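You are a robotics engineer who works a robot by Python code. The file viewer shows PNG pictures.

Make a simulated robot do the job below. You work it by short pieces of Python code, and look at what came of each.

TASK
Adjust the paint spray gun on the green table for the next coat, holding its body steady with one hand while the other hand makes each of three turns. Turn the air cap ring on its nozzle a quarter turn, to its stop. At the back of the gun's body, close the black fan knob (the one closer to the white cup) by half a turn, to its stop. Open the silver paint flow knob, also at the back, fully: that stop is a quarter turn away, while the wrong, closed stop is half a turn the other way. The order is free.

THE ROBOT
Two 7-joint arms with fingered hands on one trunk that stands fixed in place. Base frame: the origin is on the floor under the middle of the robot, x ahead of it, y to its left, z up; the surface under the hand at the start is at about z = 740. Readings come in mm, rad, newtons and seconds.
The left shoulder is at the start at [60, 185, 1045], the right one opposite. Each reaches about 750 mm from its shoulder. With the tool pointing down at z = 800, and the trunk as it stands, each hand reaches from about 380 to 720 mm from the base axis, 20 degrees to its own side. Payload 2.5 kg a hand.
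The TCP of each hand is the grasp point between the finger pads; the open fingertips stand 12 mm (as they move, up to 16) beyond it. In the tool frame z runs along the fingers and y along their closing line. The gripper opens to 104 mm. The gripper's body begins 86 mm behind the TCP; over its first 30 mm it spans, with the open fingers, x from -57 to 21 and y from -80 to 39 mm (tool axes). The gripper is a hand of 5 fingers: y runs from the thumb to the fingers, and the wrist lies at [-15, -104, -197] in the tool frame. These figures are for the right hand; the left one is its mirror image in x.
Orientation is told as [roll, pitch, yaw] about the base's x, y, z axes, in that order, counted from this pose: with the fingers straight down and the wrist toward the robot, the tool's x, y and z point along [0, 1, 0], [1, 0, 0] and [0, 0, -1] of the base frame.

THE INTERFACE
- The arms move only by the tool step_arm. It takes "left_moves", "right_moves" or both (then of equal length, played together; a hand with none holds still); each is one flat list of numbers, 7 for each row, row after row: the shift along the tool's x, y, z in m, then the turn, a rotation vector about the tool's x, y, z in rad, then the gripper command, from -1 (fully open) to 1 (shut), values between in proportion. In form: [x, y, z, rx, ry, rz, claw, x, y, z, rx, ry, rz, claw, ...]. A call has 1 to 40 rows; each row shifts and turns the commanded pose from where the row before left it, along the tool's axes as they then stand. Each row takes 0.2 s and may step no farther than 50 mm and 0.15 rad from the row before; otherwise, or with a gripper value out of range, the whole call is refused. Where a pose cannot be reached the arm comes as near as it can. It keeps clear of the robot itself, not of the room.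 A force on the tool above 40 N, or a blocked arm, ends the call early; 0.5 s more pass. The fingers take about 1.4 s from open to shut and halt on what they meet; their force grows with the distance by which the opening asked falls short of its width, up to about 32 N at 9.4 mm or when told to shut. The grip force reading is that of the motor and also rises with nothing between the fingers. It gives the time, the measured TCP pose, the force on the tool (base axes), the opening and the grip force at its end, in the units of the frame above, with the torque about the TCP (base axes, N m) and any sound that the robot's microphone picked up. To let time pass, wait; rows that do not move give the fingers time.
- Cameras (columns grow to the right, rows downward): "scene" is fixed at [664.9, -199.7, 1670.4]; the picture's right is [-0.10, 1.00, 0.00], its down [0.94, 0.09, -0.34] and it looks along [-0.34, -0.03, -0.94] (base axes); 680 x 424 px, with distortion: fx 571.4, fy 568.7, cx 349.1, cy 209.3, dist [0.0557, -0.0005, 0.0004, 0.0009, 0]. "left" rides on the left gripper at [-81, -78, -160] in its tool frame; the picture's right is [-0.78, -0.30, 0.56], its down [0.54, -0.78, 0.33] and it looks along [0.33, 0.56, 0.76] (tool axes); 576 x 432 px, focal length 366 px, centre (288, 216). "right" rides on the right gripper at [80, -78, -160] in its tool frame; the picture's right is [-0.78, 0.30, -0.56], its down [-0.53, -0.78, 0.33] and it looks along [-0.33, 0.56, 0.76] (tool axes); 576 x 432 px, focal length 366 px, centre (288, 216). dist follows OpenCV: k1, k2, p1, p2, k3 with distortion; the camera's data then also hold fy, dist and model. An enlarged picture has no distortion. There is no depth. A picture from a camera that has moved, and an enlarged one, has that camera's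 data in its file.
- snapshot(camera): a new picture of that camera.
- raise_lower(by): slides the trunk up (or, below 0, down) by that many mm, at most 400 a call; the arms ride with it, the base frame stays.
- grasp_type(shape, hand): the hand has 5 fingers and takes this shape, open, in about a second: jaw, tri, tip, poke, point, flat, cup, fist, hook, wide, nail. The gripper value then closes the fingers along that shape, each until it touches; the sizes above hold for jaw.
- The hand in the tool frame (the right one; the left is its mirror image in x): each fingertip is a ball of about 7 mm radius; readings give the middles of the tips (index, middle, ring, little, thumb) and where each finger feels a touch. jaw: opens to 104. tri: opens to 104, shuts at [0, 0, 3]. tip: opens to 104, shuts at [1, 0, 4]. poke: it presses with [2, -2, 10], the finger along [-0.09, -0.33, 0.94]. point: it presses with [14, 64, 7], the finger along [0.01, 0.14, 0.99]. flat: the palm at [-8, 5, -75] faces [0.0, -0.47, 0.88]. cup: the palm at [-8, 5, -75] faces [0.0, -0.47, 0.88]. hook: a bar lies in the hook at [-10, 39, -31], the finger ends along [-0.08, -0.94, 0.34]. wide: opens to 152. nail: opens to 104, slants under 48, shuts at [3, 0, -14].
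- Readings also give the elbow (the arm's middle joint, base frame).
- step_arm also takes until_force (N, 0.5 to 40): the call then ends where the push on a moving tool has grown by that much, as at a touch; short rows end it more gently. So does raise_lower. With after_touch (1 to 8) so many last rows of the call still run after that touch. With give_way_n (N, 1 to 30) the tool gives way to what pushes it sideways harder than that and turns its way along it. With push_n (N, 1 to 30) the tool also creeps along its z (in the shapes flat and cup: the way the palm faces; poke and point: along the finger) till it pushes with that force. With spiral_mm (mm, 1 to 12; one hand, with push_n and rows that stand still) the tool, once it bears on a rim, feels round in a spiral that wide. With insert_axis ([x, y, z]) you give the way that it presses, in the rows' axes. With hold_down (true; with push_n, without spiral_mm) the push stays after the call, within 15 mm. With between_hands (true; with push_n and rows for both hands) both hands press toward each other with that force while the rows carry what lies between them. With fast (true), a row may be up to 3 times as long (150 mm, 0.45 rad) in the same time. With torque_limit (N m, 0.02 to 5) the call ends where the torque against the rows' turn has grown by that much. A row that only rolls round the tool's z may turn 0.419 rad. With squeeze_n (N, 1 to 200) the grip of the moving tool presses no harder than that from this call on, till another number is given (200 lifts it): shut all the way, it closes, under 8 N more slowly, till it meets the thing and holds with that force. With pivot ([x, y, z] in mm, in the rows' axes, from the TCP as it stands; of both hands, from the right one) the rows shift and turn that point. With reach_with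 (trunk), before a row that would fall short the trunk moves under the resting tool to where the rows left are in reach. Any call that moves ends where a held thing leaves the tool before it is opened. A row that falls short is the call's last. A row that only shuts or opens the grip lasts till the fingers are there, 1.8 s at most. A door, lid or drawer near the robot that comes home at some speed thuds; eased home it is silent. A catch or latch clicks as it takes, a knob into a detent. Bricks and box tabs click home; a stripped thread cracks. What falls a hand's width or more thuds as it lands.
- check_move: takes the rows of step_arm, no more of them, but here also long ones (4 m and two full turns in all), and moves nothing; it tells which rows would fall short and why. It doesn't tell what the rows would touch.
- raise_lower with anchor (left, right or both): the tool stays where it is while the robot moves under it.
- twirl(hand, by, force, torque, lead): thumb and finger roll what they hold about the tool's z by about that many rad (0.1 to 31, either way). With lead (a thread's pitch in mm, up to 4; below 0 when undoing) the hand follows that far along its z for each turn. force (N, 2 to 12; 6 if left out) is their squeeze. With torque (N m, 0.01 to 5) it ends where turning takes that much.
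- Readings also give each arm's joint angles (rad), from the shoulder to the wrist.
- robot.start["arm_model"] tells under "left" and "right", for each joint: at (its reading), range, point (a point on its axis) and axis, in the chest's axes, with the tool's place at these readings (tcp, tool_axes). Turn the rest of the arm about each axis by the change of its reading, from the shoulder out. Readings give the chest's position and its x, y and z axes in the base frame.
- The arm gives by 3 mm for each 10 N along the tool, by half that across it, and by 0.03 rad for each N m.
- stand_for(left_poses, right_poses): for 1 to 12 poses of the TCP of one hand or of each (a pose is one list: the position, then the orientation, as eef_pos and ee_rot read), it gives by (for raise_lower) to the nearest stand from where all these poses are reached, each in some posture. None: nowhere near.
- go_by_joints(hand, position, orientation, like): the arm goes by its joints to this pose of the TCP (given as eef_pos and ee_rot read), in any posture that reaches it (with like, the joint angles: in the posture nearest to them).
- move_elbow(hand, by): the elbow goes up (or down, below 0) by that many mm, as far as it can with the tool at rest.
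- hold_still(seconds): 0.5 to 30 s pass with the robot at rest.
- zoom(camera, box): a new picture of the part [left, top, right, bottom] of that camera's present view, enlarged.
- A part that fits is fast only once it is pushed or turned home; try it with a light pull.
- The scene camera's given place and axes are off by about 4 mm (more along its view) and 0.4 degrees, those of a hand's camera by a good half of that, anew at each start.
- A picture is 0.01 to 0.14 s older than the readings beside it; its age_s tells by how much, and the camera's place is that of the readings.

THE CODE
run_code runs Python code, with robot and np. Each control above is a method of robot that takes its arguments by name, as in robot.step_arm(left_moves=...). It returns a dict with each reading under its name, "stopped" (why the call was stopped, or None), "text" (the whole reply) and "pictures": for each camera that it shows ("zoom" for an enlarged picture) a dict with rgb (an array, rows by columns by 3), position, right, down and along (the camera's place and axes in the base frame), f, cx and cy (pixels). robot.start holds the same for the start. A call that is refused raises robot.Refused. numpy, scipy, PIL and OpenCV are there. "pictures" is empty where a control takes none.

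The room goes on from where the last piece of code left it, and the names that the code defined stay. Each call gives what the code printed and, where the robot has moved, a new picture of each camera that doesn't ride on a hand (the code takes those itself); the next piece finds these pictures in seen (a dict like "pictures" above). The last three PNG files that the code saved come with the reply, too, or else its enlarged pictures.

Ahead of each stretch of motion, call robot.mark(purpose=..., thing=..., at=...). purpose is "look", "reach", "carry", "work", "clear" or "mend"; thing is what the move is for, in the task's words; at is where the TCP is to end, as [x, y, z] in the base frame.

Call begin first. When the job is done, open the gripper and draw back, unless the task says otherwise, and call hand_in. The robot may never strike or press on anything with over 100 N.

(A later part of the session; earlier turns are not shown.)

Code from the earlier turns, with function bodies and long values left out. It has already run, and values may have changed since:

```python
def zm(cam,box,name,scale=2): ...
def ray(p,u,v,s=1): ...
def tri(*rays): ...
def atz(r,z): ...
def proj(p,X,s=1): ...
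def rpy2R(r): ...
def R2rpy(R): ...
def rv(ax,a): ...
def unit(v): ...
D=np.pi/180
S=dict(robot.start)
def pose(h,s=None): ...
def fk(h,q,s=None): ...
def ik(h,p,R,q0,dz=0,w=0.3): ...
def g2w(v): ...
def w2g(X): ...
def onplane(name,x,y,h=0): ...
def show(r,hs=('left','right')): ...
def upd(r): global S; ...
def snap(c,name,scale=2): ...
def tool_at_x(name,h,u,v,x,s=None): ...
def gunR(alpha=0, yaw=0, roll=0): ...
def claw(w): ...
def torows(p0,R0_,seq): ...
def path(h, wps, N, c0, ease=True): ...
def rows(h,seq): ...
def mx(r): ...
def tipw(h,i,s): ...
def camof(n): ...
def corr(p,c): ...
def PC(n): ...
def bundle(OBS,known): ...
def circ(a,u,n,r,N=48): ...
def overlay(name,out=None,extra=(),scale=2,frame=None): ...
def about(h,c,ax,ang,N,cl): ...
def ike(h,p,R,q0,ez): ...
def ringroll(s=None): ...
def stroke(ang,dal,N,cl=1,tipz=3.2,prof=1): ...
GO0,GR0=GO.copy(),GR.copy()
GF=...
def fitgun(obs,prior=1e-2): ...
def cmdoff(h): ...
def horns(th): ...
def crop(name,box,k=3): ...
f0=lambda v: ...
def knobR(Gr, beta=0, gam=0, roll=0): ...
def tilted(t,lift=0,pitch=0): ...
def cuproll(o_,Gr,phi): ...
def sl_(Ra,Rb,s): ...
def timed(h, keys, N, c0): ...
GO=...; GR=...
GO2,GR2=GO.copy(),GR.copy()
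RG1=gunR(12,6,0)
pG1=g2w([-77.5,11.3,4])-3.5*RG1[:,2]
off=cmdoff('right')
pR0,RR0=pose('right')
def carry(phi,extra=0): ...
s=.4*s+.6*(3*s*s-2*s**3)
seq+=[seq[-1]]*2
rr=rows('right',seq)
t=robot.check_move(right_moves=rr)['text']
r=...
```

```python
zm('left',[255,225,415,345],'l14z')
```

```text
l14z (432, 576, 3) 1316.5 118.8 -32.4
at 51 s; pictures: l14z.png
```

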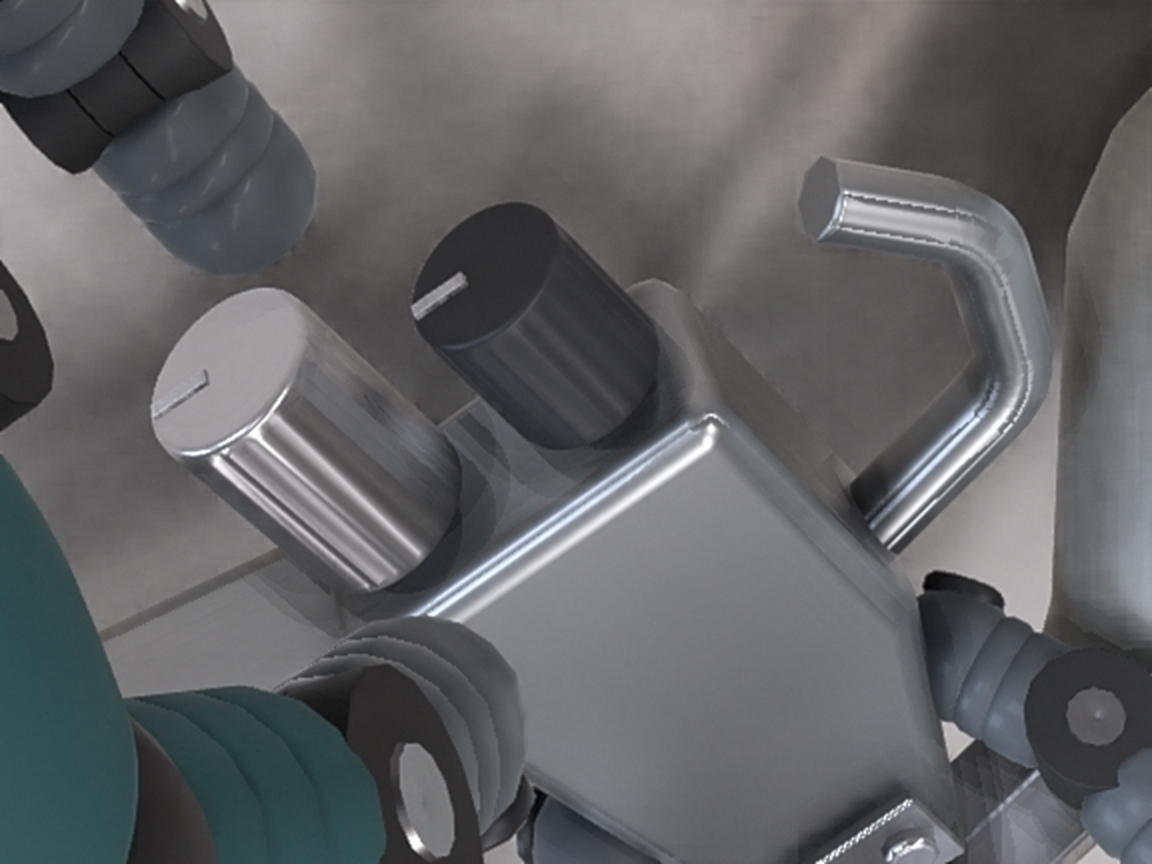

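```python
GO,GR=fitgun([('black_end','l14z',486,274),('silver_end','l14z',231,372),('hook_end','l14z',820,198),('hook_end','s14',892,672),('hook_end','r14',334,266),('body_back_top','s14',862,562),('body_back_top','r14',327,343),('body_back_top','l14z',711,428),
 ('body_back_bot','s14',847,357),('body_back_bot','r14',248,598),('body_top_kink','s14',686,563),('body_top_kink','r14',550,379),('pivot','r14',685,480),('pivot','s14',568,478),('pivot','l14z',912,850),('yoke2','s14',596,499),('yoke2','r14',652,455),('yoke1','r14',727,467),('black_end','s14',967,531),('silver_end','s14',1002,413),('tkink','s14',540,121)])
print(GR); 
for lab,v in{'ring':[0,0,0],'black':[-139,25,0],'silver':[-147,0,0],'coupler':[-149,-203,0],'shoulder':[-57,88,0],'lid':[-80,162,0]}.items(): print(lab,g2w(v),GO2+GR2@v)
print([w2g(tipw('right',i,S)) for i in(0,4)])
overlay('l14z');overlay('r14');overlay('s14')
```

```text
shift [ 9.075 -6.802 21.206] turn deg [-5.514  4.392  2.878] res [1.446 1.658 2.027 0.637 0.798 0.775 0.957 1.764 0.919 2.309 0.341 0.569 0.567 0.63  2.273 0.873 0.329 0.25  1.108 0.652 0.062]
[[ 0.128  0.992 -0.021]
 [-0.978  0.13   0.16 ]
 [ 0.162 -0.     0.987]]
ring [ 509.683 -330.973  806.304] [ 500.608 -324.171  785.098]
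black [ 516.669 -191.719  783.818] [ 515.799 -183.998  776.929]
silver [ 490.856 -187.135  782.53 ] [ 490.408 -177.931  774.189]
coupler [ 289.316 -211.517  782.255] [ 288.603 -191.308  756.612]
shoulder [ 589.639 -263.781  797.064] [ 584.075 -260.804  788.423]
lid [ 660.068 -231.674  793.327] [ 655.992 -232.322  793.069]
[array([-71.631,  33.186,   3.803]), array([-76.169, -11.132,   4.069])]
at 51 s; pictures: l14z_o.png, r14_o.png, s14_o.png
```

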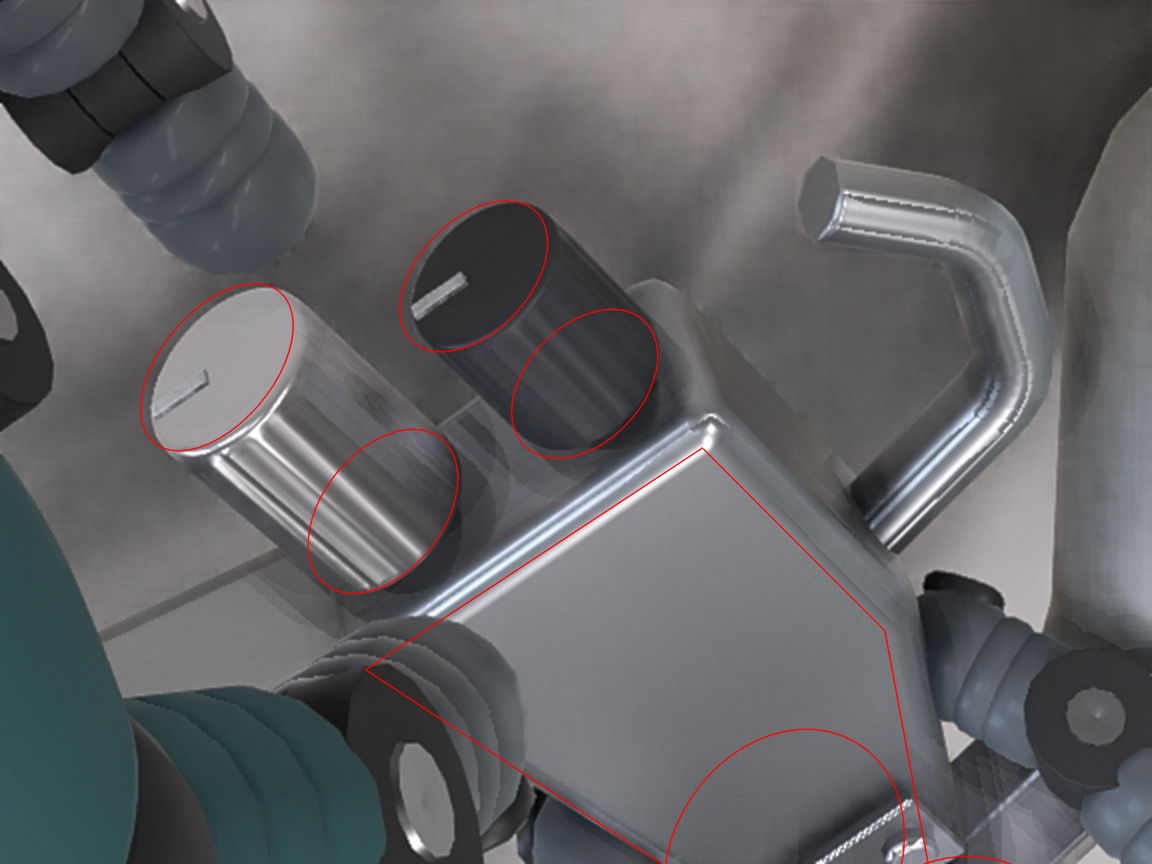

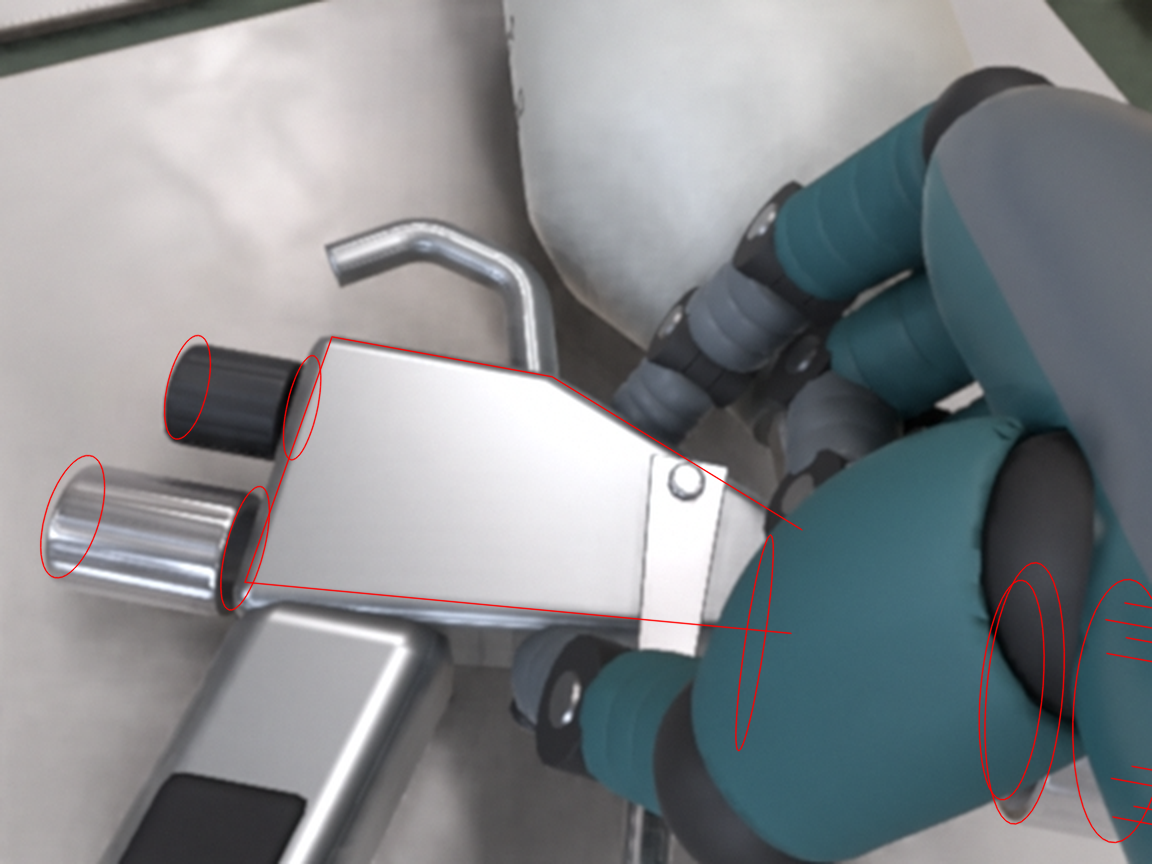

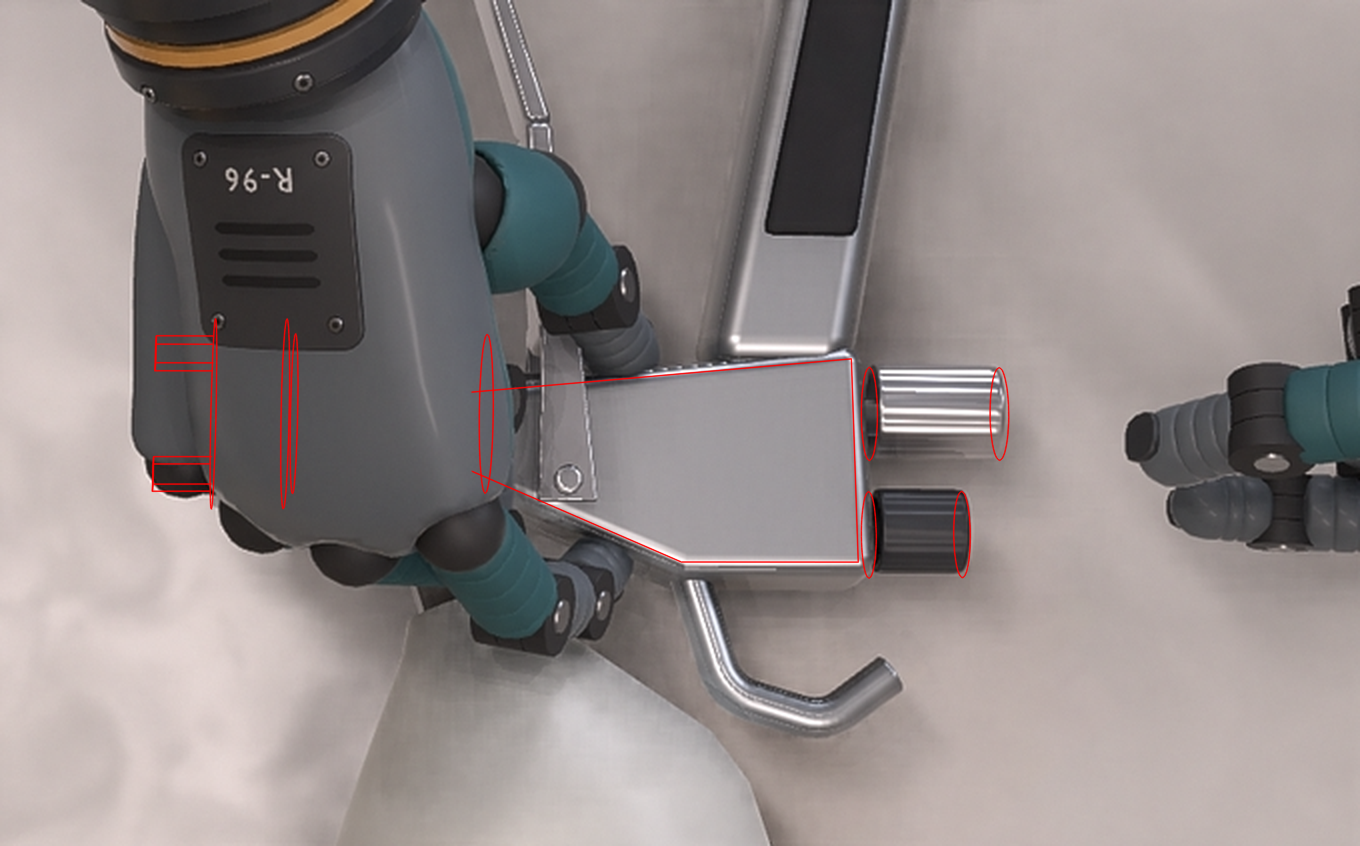

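```python
pr,Rr=pose('right'); cl=np.array([660,-232,745.5]); ax=unit(np.cross([0,0,1],cl-pr))
print(ax)
s=np.arange(1,8)/7; s=.4*s+.6*(3*s*s-2*s**3)
sr=[(cl+rv(ax,7.6*D*x)@(pr-cl),rv(ax,7.6*D*x)@Rr,1) for x in s]
Q=rv(ax,7.6*D); GOp,GRp=cl+Q@(GO-cl),Q@GR; kb=GOp+GRp@[-139,25,0]; print(sr[-1][0],kb,GRp)
Rk=knobR(GRp,9,4,8); print(Rk)
pk=kb-34*Rk[:,2]
sl=path('left',[(pk,Rk,claw(28))],7,claw(30))
l,r_=rows('left',sl),rows('right',sr)
t=robot.check_move(left_moves=l,right_moves=r_)['text']; print(t,pk)
print(ik('left',kb,Rk,np.array(S['left_joint angles'])))
```

```text
[-0.174  0.985  0.   ]
[ 519.537 -256.793  820.523] [ 522.82  -190.633  801.223] [[ 0.15   0.983  0.108]
 [-0.975  0.128  0.183]
 [ 0.166 -0.132  0.977]]
[[-0.975 -0.004  0.22 ]
 [-0.22  -0.011 -0.975]
 [ 0.007 -1.     0.01 ]]
every row is in reach
left fingertips at the last pose, as now bent (base frame): [[516.0, -161.0, 779.0], [496.0, -113.0, 805.0], [478.0, -108.0, 808.0], [466.0, -104.0, 809.0], [516.0, -159.0, 824.0]]
right fingertips at the last pose, as now bent (base frame): [[541.0, -255.0, 815.0], [524.0, -286.0, 871.0], [522.0, -303.0, 873.0], [521.0, -316.0, 874.0], [498.0, -255.0, 821.0]] [ 515.336 -157.469  800.891]
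(array([ 0.949,  0.058, -1.046,  1.124,  1.336, -0.859,  2.475]), np.float64(0.00052802503333047))
at 51 s; pictures: scene
```

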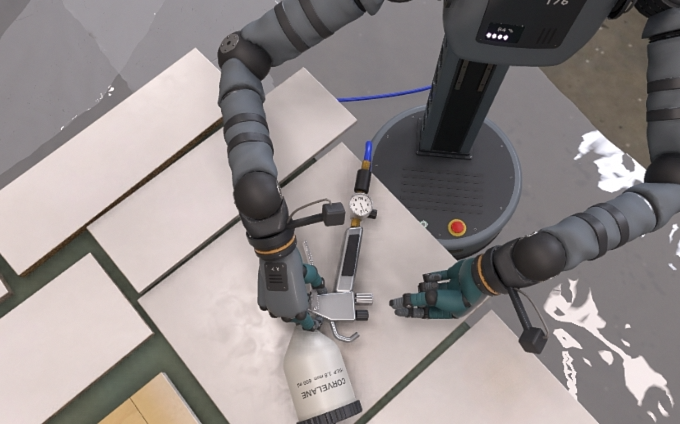

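```python
robot.mark(purpose='reach',thing="black fan knob (right hand holds the body up)",at=[float(x) for x in pk])
r=upd(robot.step_arm(left_moves=l,right_moves=r_)); show(r); print(r['left_elbow'])
zm('left',[235,205,395,325],'l15'); zm('right',[60,130,396,382],'r15'); zm('scene',[260,245,440,357],'s15'); S15=dict(S)
```

```text
t 53.4 stopped None
left pos [516.3, -155.5, 801.5] rot [2.365, 1.558, -2.124] F [-1.1, 0.7, 0.2] T [-0.02, 0.01, 0.0] w 28.4 ff 0.0
   tips [[0.1, 21.2, 3.9], [8.5, -3.8, -46.3], [25.1, -8.1, -54.9], [36.5, -8.5, -61.4], [-0.2, -21.6, 4.0]] q [0.904, 0.197, -1.033, 1.297, 1.34, -0.881, 2.51]
right pos [520.3, -256.8, 820.3] rot [0.359, 0.136, -0.02] F [-0.2, 0.6, -8.7] T [-0.16, -0.42, 0.05] w 27.1 ff 29.9
   tips [[1.2, 21.7, 3.1], [-8.8, -2.6, -58.4], [-26.0, -3.6, -66.0], [-37.0, -5.6, -71.0], [0.7, -22.5, 2.5]] q [0.805, 0.915, -0.527, 1.545, 1.203, -1.312, 0.473]
   right_touch : [[1.0, 18.8, 4.6], None, None, None, [2.0, -17.7, 3.3]]
   left joints allow a turn about the tool's z of : [1.745, -0.873]
   right joints allow a turn about the tool's z of : [1.92, -1.222]
[275.4, 219.9, 890.0]
l15 (432, 576, 3) 1316.5 190.8 39.6
r15 (432, 576, 3) 626.9 390.9 147.4
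s15 (423, 680, 3) 2160.1 336.6 -135.5
at 53 s; pictures: scene, l15.png, r15.png, s15.png
```

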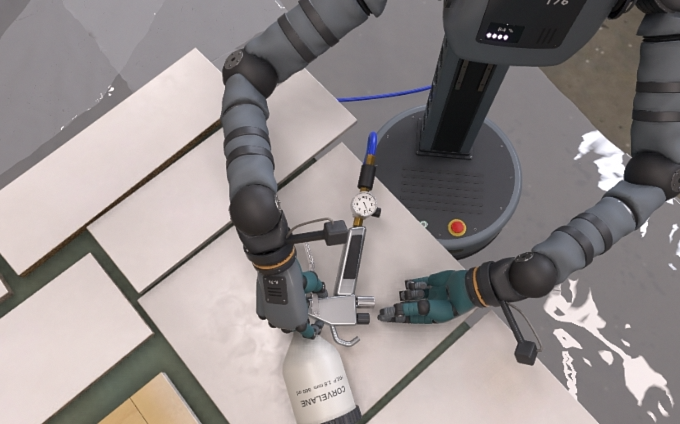

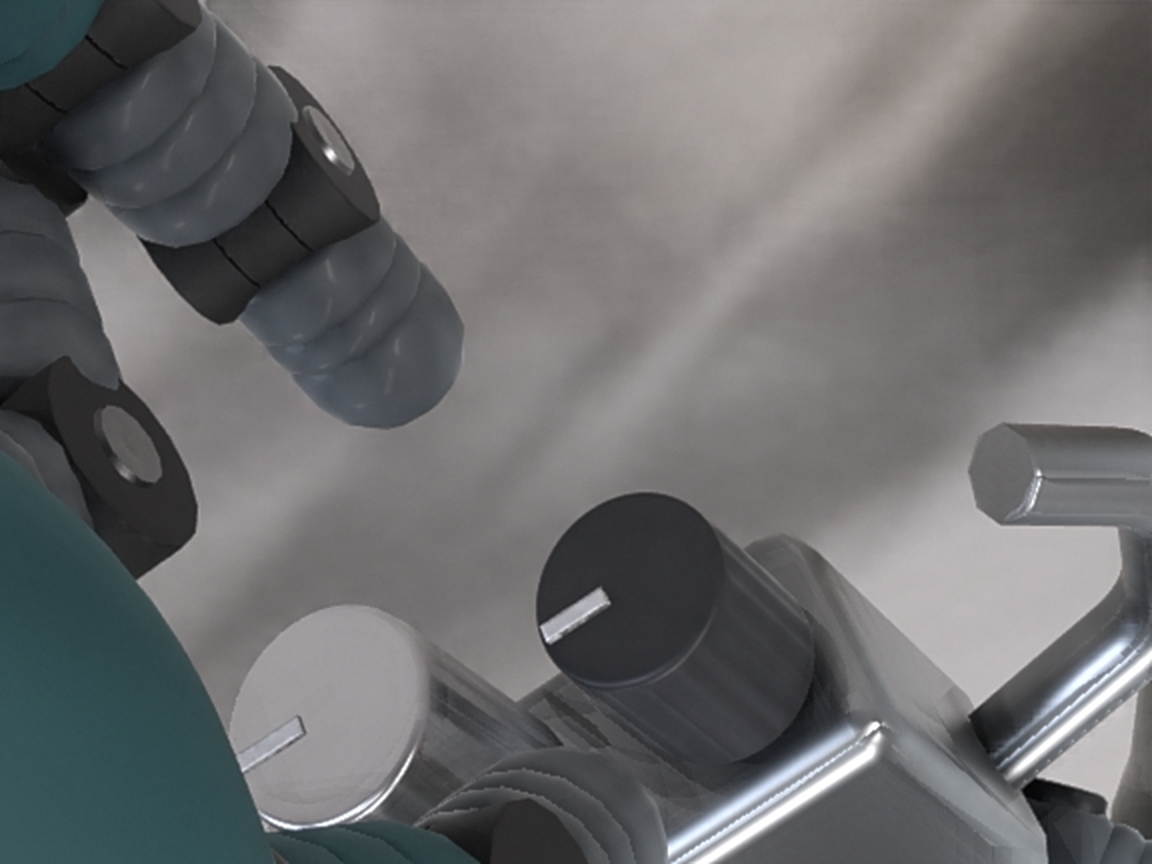

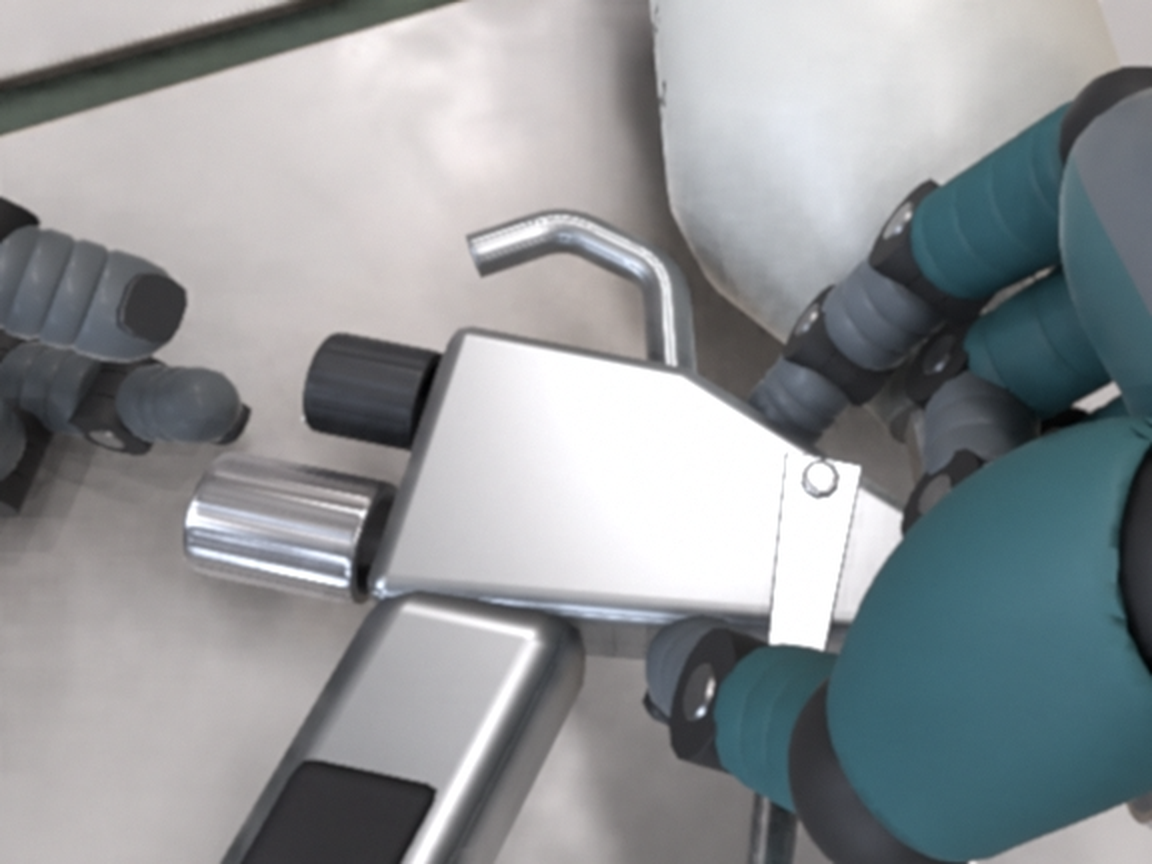

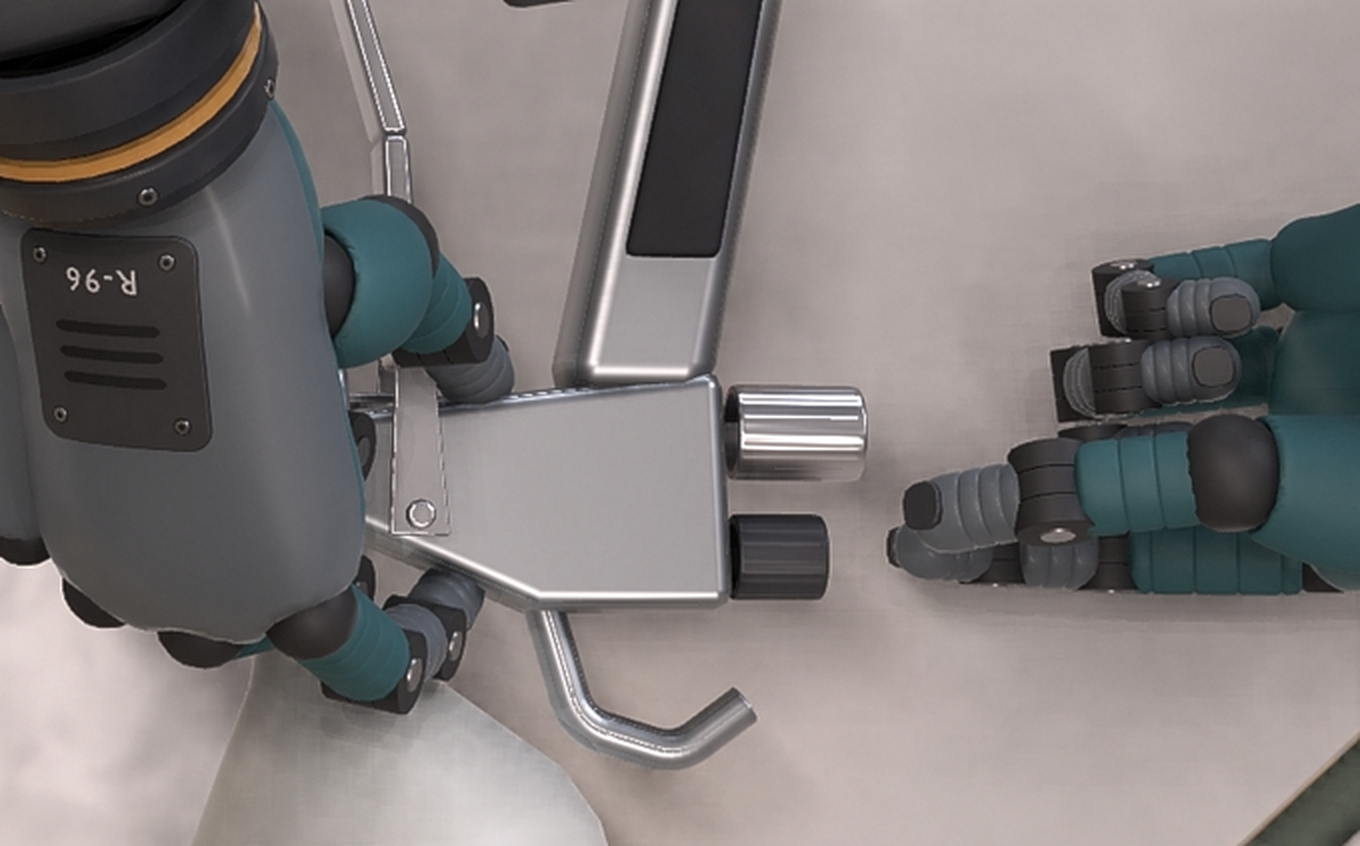

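```python
GO,GR=GOp,GRp
GO,GR=fitgun([('black_end','l15',630,589),('silver_end','l15',330,716),('hook_end','l15',1003,473),('hook_end','s15',747,703),('hook_end','r15',475,254),('body_back_top','s15',718,596),('body_back_top','r15',466,332),('body_back_top','l15',877,735),
 ('body_back_bot','s15',710,381),('body_back_bot','r15',384,587),('body_top_kink','s15',540,597),('body_top_kink','r15',686,374),('pivot','r15',819,478),('pivot','s15',421,513),('black_end','s15',826,557),('silver_end','s15',863,433),('tkink','s15',395,134)])
pl,Rl=pose('left')
def T3(*o): X,e=tri(*[ray(PC(n),u,v,2) for n,u,v in o]); return X,e
for lab,o in {'black_end':(('l15',630,589),('s15',826,557),('r15',325,383)),'silver_end':(('l15',330,716),('s15',863,433),('r15',212,517)),'Li':(('l15',385,350),('s15',935,541),('r15',200,404)),'Lt':(('l15',560,850),('s15',946,513),('r15',133,305))}.items():
    X,e=T3(*o); print(lab,X,e,'tool',Rl.T@(X-pl),'gun',w2g(X))
print(S['left_fingertips'],[w2g(tipw('right',i,S)) for i in(0,4)],Rl.T@GR,cmdoff('left'))
```

```text
shift [-1.391  1.169 -2.726] turn deg [ 0.524 -1.799 -1.006] res [1.287 1.508 1.864 0.752 0.412 0.489 0.421 1.758 1.399 1.667 0.37  0.532 0.267 0.727 1.122 0.715 0.247]
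black_end [ 523.526 -182.391  798.882] [1.5, 1.0, 0.9] tool [-1.113  2.862 27.798] gun [-146.102   24.748    0.068]
silver_end [ 497.466 -177.234  799.922] [1.6, 0.9, 1.3] tool [23.165  1.941 17.006] gun [-154.296   -0.542   -0.109]
Li [ 515.976 -160.185  781.454] [1.6, 1.7, 0.6] tool [ 1.174 20.098  4.313] gun [-171.609   21.518  -13.817]
Lt [ 516.724 -159.507  823.383] [0.9, 0.8, 0.1] tool [  0.67  -21.84    4.201] gun [-165.405   18.129   27.524]
[[0.1, 21.2, 3.9], [8.5, -3.8, -46.3], [25.1, -8.1, -54.9], [36.5, -8.5, -61.4], [-0.2, -21.6, 4.0]] [array([-70.159,  32.783,   4.71 ]), array([-74.886, -11.081,   7.499])] [[ 0.094 -0.99  -0.107]
 [-0.152  0.092 -0.984]
 [ 0.984  0.109 -0.141]] [-1.421 -0.614 -0.503]
at 53 s; pictures: scene
```

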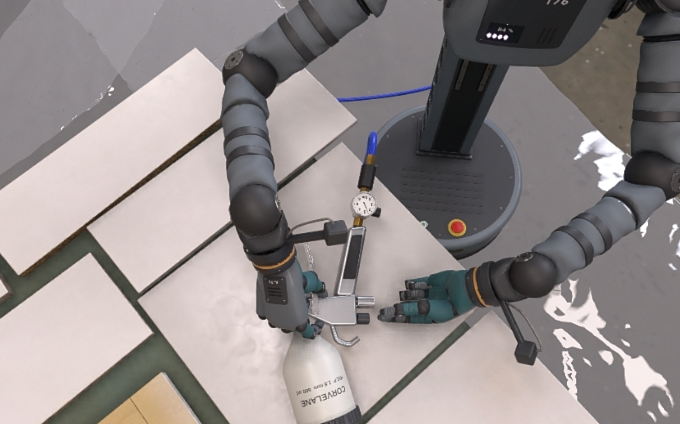

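```python
bias=Rl@np.array([1.0,-0.7,0.3]); GO=GO-bias
kb=g2w([-138.2,25,0]); Rk=knobR(GR,8,2,4); pk=kb-4*Rk[:,2]; print(kb,Rk)
off=cmdoff('left')*.5
seq=path('left',[(pk-16*Rk[:,2]-off,Rk,claw(28)),(pk-off,Rk,claw(28))],6,claw(28)); rr=rows('left',seq)
t=robot.check_move(left_moves=rr)['text']; print(t)
if t.startswith('every row'):
    robot.mark(purpose='reach',thing="black fan knob",at=[float(x) for x in pk])
    r=upd(robot.step_arm(left_moves=rr,until_force=4)); show(r); print([w2g(tipw('left',i,S)) for i in(0,4)])
    zm('left',[215,205,375,325],'l16'); zm('right',[60,130,396,382],'r16'); zm('scene',[260,245,440,357],'s16')
```

```text
[ 525.679 -189.601  799.355] [[-0.987 -0.033  0.159]
 [-0.158 -0.027 -0.987]
 [ 0.037 -0.999  0.021]]
every row is in reach
left fingertips at the last pose, as now bent (base frame): [[524.0, -191.0, 778.0], [508.0, -141.0, 802.0], [491.0, -136.0, 806.0], [479.0, -131.0, 807.0], [525.0, -189.0, 821.0]]
t 55.4 stopped None
left pos [523.1, -187.6, 800.0] rot [2.162, 1.53, -2.39] F [0.1, 0.1, 0.6] T [-0.01, -0.03, 0.03] w 28.4 ff 0.1
   tips [[0.1, 21.2, 3.9], [8.5, -3.8, -46.3], [25.1, -8.1, -54.9], [36.5, -8.5, -61.4], [-0.2, -21.6, 4.0]] q [0.953, 0.052, -1.007, 1.061, 1.443, -0.918, 2.33]
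right pos [520.3, -256.9, 820.2] rot [0.359, 0.136, -0.02] F [-0.8, -0.1, -8.8] T [-0.13, -0.38, 0.03] w 27.1 ff 30.0
   tips [[1.2, 21.7, 3.1], [-8.8, -2.6, -58.4], [-26.0, -3.6, -66.0], [-37.0, -5.6, -71.0], [0.7, -22.5, 2.5]] q [0.805, 0.915, -0.527, 1.545, 1.203, -1.312, 0.473]
   right_touch : [[0.6, 19.0, 4.7], None, None, None, [1.9, -16.7, 2.7]]
   left joints allow a turn about the tool's z of : [1.745, -0.524]
[array([-139.443,   24.122,  -20.71 ]), array([-133.451,   21.53 ,   21.59 ])]
l16 (432, 576, 3) 1316.5 262.8 39.6
r16 (432, 576, 3) 626.9 390.9 147.4
s16 (423, 680, 3) 2160.1 336.6 -135.5
at 55 s; pictures: scene, l16.png, r16.png, s16.png
```

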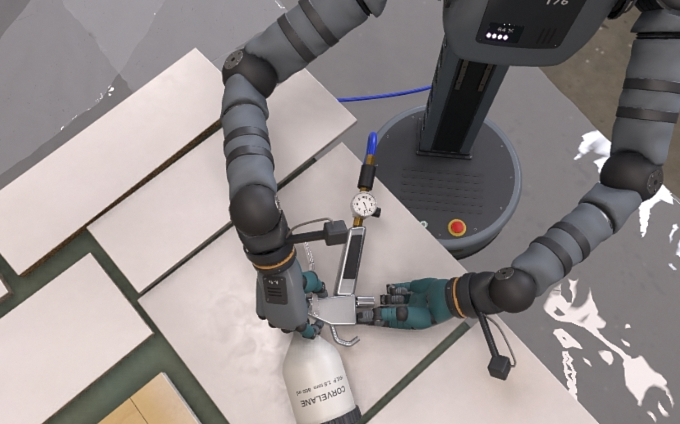

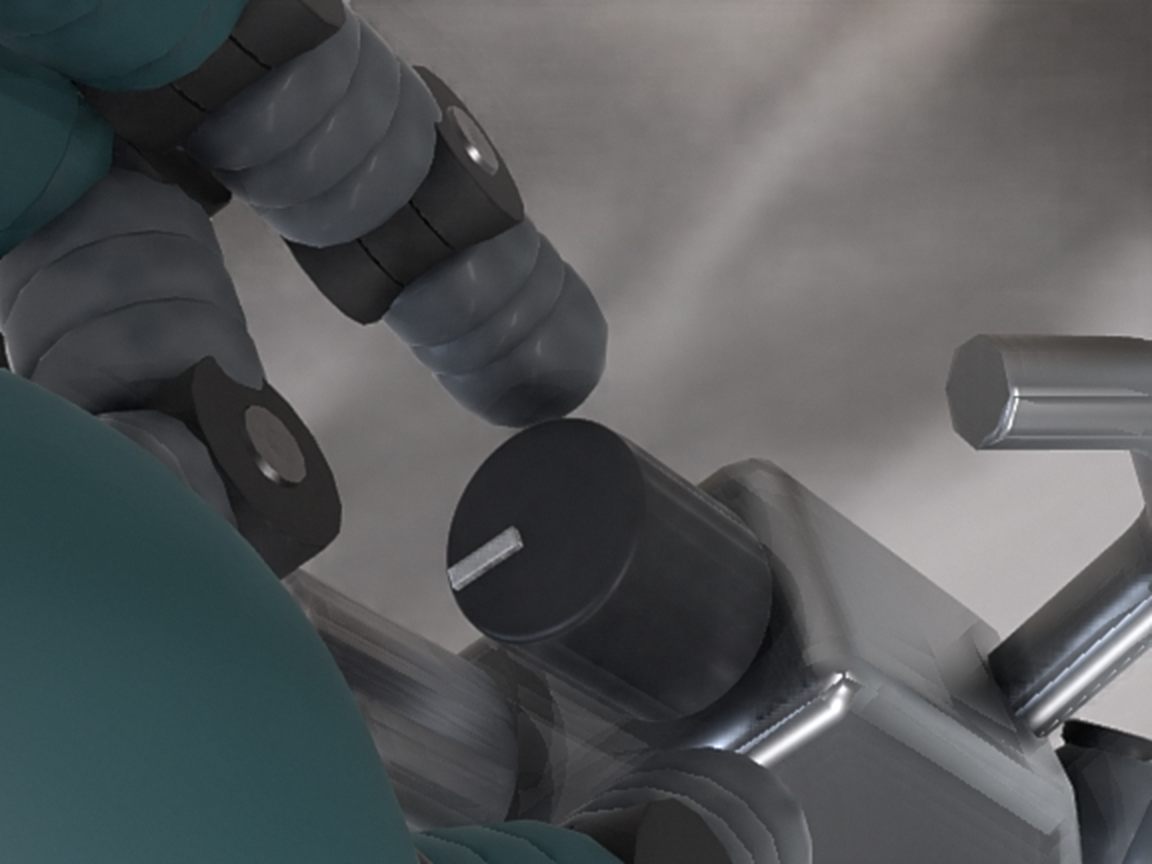

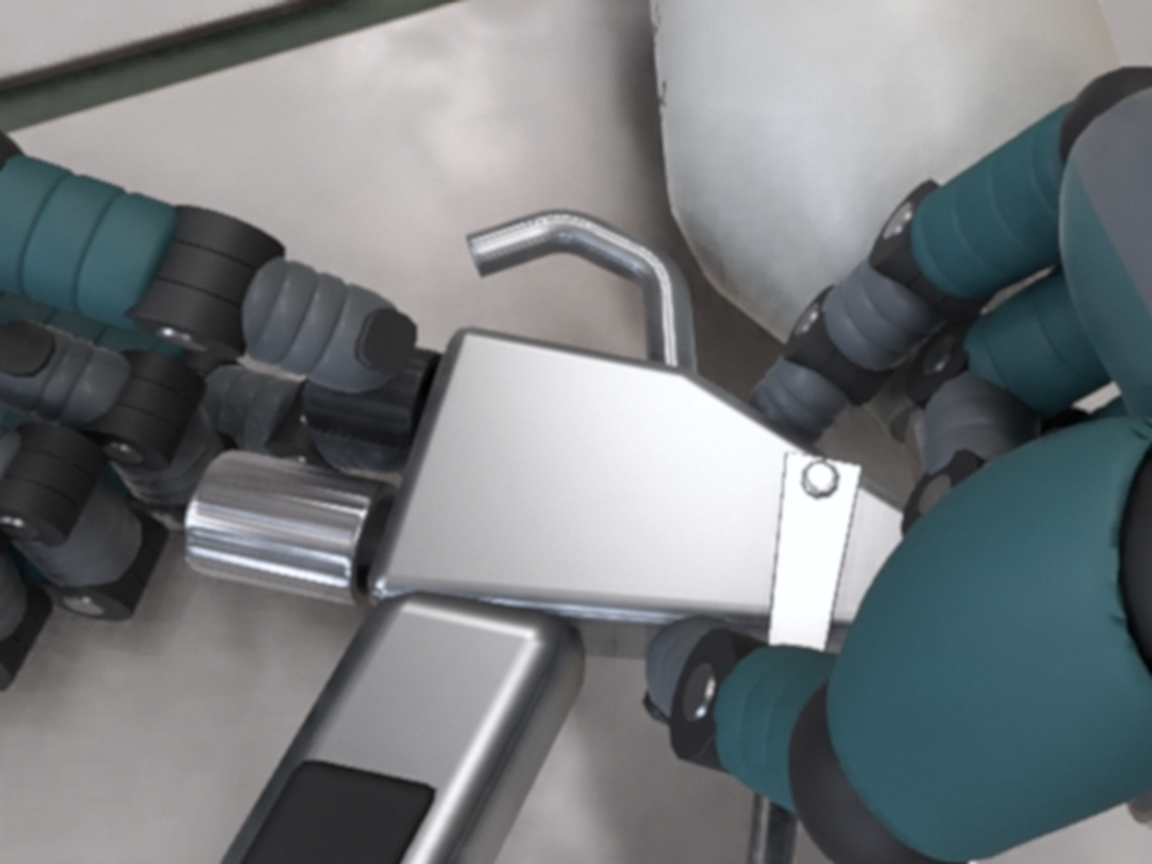

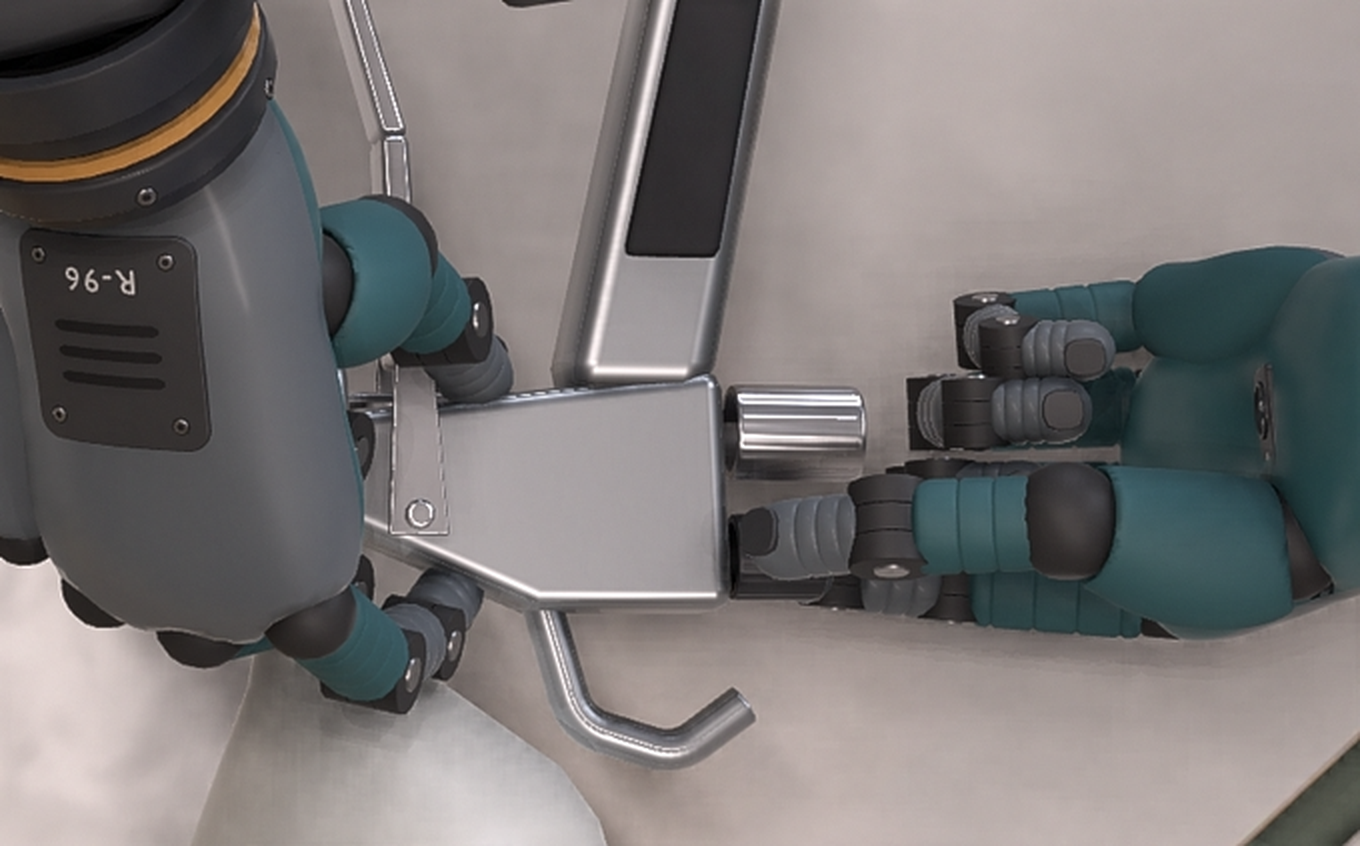

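```python
pl,Rl=pose('left')
for lab,o in {'black_end':(('l16',546,529),('s15',826,557),('r15',325,383)),'Lt':(('l16',704,850),('s16',785,537),('r16',358,343))}.items():
    X,e=T3(*o); print(lab,X,e,'tool',Rl.T@(X-pl),'gun',w2g(X-bias))
print(cmdoff('left'))
def pointer(name,c,tip,knob):
    # angle of pointer in the gun frame, clockwise seen from behind, 0 = toward the handle
    a0=GF[knob+'_end'][0]; out=[]
    for u_,v_ in(c,tip):
        o,d=ray(PC(name),u_,v_,2); o=w2g(o); d=GR.T@d; out.append(o+d*(a0-o[0])/d[0])
    v=out[1]-out[0]; return np.arctan2(-v[2],-v[1])/D
print(pointer('l16',(518,536),(453,580),'black'),pointer('l15',(606,595),(545,634),'black'),pointer('l15',(302,724),(240,762),'silver'))
```

```text
black_end [ 523.508 -182.375  798.132] [1.4, 1.1, 0.6] tool [-1.297  1.709 -5.134] gun [-146.241   24.807   -0.667]
Lt [ 524.541 -190.644  821.676] [1.5, 1.1, 0.4] tool [ -0.204 -21.616   3.727] gun [-134.214   22.542   21.104]
[ 0.941  1.58  -1.127]
-0.04813520853900653 0.28070282893223564 1.7728994612925602
at 55 s; pictures: scene
```

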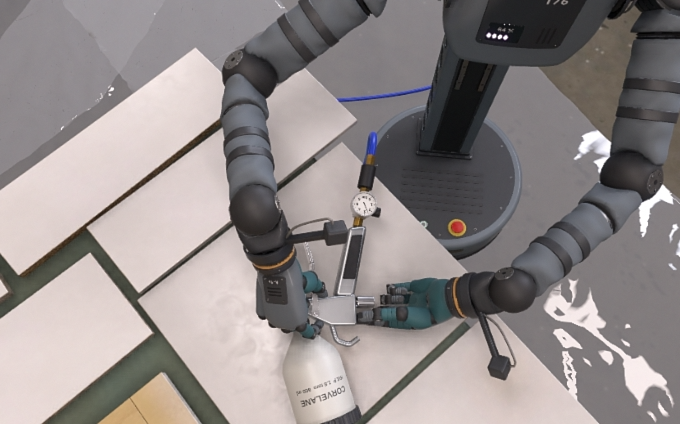

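```python
robot.mark(purpose='work',thing="black fan knob",at=[float(x) for x in pl])
r=upd(robot.twirl(hand='left',by=0.55,force=6)); print(r['text'])
zm('left',[215,205,375,325],'l17'); zm('right',[60,130,396,382],'r17')
```

```text
t: 66.6
left_eef_pos: [524.4, -186.6, 800.1]
left_ee_rot: [2.164, 1.53, -2.388]
left_wrist_force: [-0.6, 0.2, 0.0]
left_mean force: [-0.25, 0.13, -0.11]
left_torque: [0.0, 0.01, -0.02]
left_gripper_width: 20.9
left_finger_force: 0.1
left_shape: tip
left_fingertips: [[-0.3, 16.3, 4.0], [7.6, -4.1, -50.0], [25.3, -7.1, -59.1], [37.0, -7.1, -64.6], [0.4, -20.1, 2.7]]
left_joint angles: [0.953, 0.051, -1.005, 1.054, 1.445, -0.916, 2.327]
left_elbow: [285.2, 182.5, 897.1]
right_eef_pos: [520.2, -256.8, 820.2]
right_ee_rot: [0.358, 0.136, -0.017]
right_wrist_force: [-1.1, 0.6, -8.9]
right_mean force: [0.21, 0.14, -8.54]
right_torque: [-0.11, -0.38, 0.05]
right_gripper_width: 27.1
right_finger_force: 29.9
right_shape: tip
right_fingertips: [[1.2, 21.7, 3.1], [-8.8, -2.6, -58.4], [-26.0, -3.6, -66.0], [-37.0, -5.6, -71.0], [0.7, -22.5, 2.5]]
right_touch: [[0.3, 19.2, 3.9], -, -, -, [2.2, -16.7, 3.2]]
right_joint angles: [0.805, 0.915, -0.527, 1.545, 1.203, -1.312, 0.473]
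right_elbow: [198.7, -392.2, 937.2]
trunk travel left (down, up): [-600.0, 250.0]
chest position: [5.4, -2.0, 1045.3]
chest axes: [[1.0, 0.0, -0.0052], [0.0, 1.0, 0.0023], [0.0052, -0.0023, 1.0]]
fingers rolled: 0.541
strokes: 4
l17 (432, 576, 3) 1316.5 262.8 39.6
r17 (432, 576, 3) 626.9 390.9 147.4
at 67 s; pictures: scene, l17.png, r17.png
```

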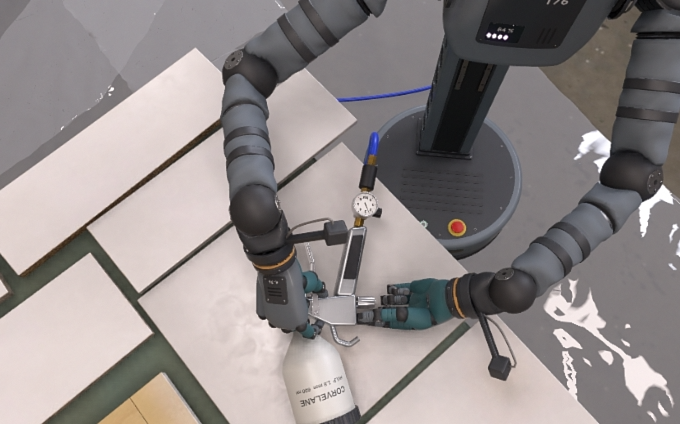

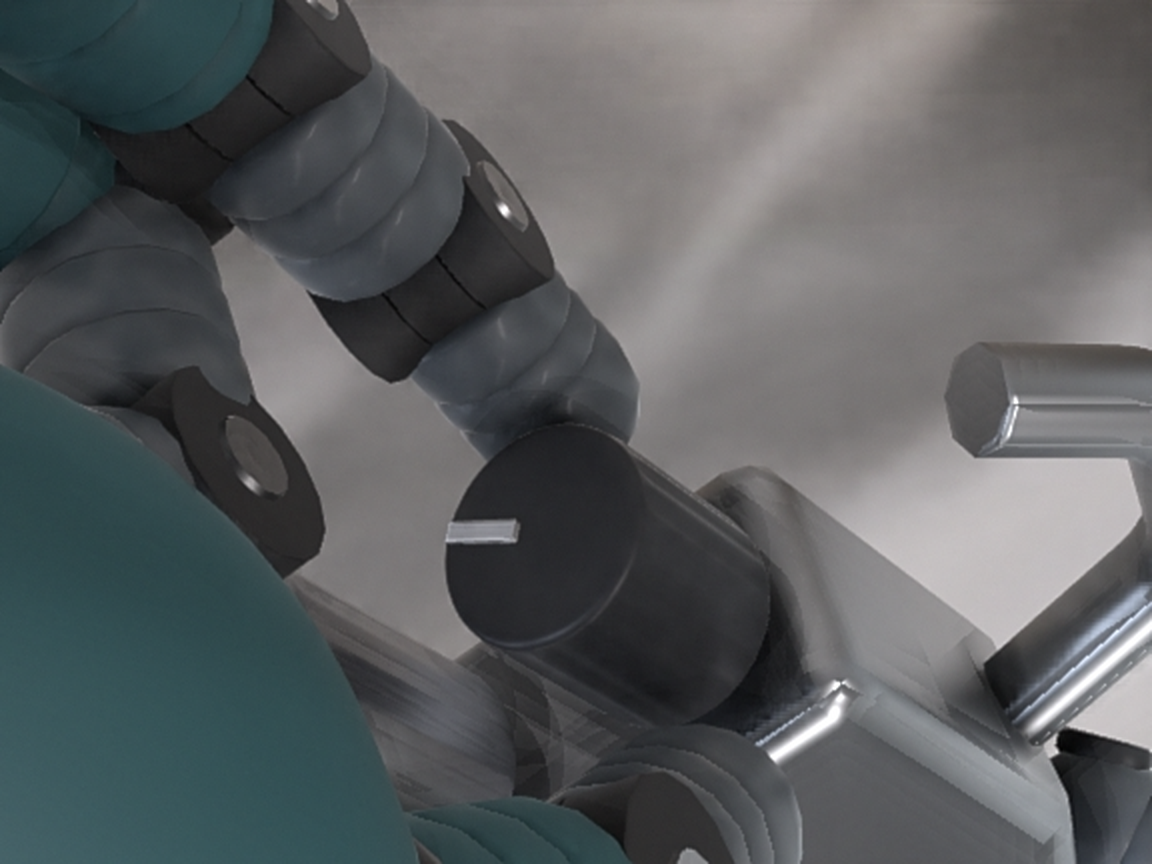

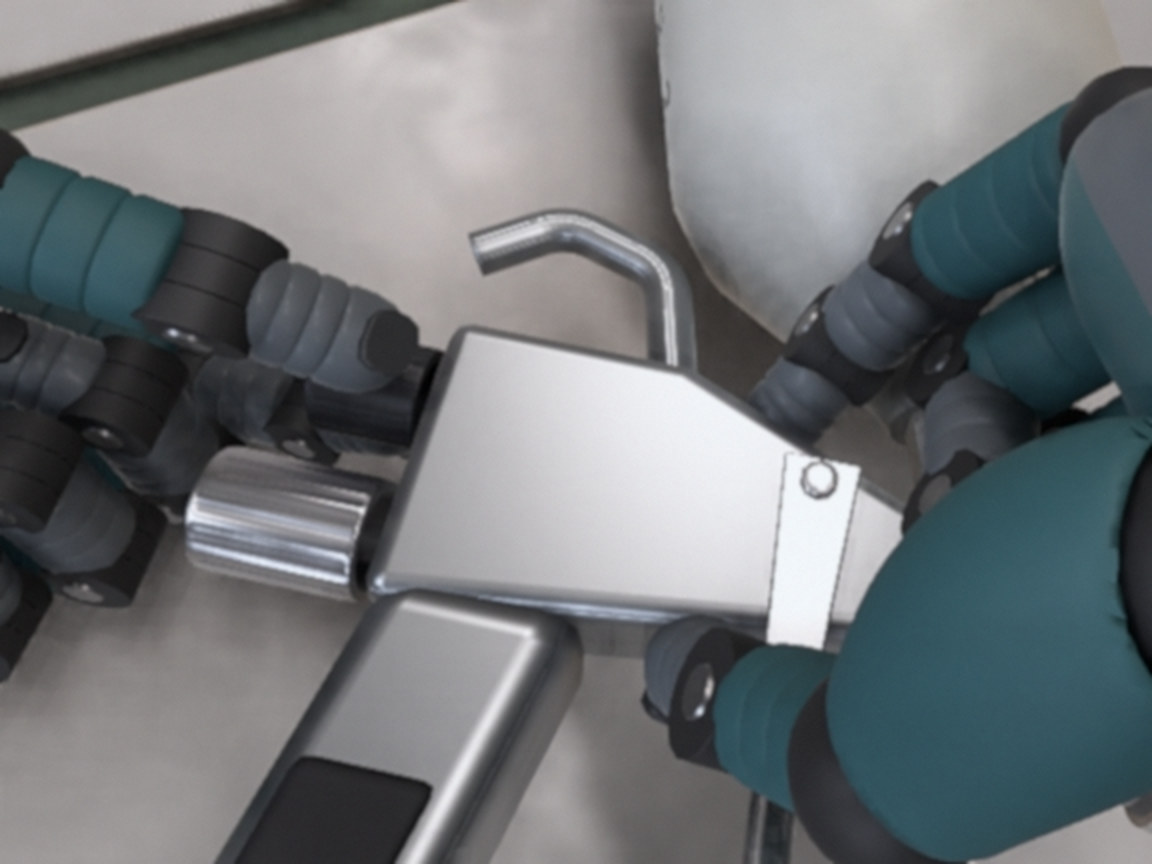

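```python
print(pointer('l17',(519,531),(447,532),'black'))
r=upd(robot.twirl(hand='left',by=2.7,force=6)); show(r)
zm('left',[215,205,375,325],'l18'); zm('right',[60,130,396,382],'r18')
```

```text
32.702099104907
t 79.6 stopped it turns too hard, or the strokes slip, at about 0.09 N m
left pos [524.3, -186.7, 800.0] rot [2.161, 1.53, -2.391] F [-0.1, 0.7, -0.2] T [0.0, 0.02, 0.02] w 22.2 ff 0.1
   tips [[-3.3, 17.1, 3.8], [8.8, -2.7, -51.1], [24.6, -5.8, -58.9], [36.1, -7.5, -64.2], [3.7, -18.3, 2.9]] q [0.953, 0.051, -1.005, 1.056, 1.445, -0.916, 2.327]
right pos [520.2, -256.8, 820.1] rot [0.359, 0.139, -0.018] F [0.1, 0.2, -9.1] T [-0.11, -0.36, 0.09] w 27.0 ff 30.7
   tips [[1.2, 21.7, 3.1], [-8.8, -2.6, -58.4], [-26.0, -3.6, -66.0], [-37.0, -5.6, -71.0], [0.7, -22.5, 2.5]] q [0.805, 0.915, -0.527, 1.543, 1.203, -1.314, 0.471]
   left_mean force : [-0.2, 0.18, 0.02]
   right_mean force : [-0.21, 0.24, -8.61]
   right_touch : [[0.8, 18.7, 4.7], None, None, None, [2.7, -17.2, 2.7]]
   fingers rolled : 2.391
   strokes : 5
l18 (432, 576, 3) 1316.5 262.8 39.6
r18 (432, 576, 3) 626.9 390.9 147.4
at 80 s; pictures: scene, l18.png, r18.png
```

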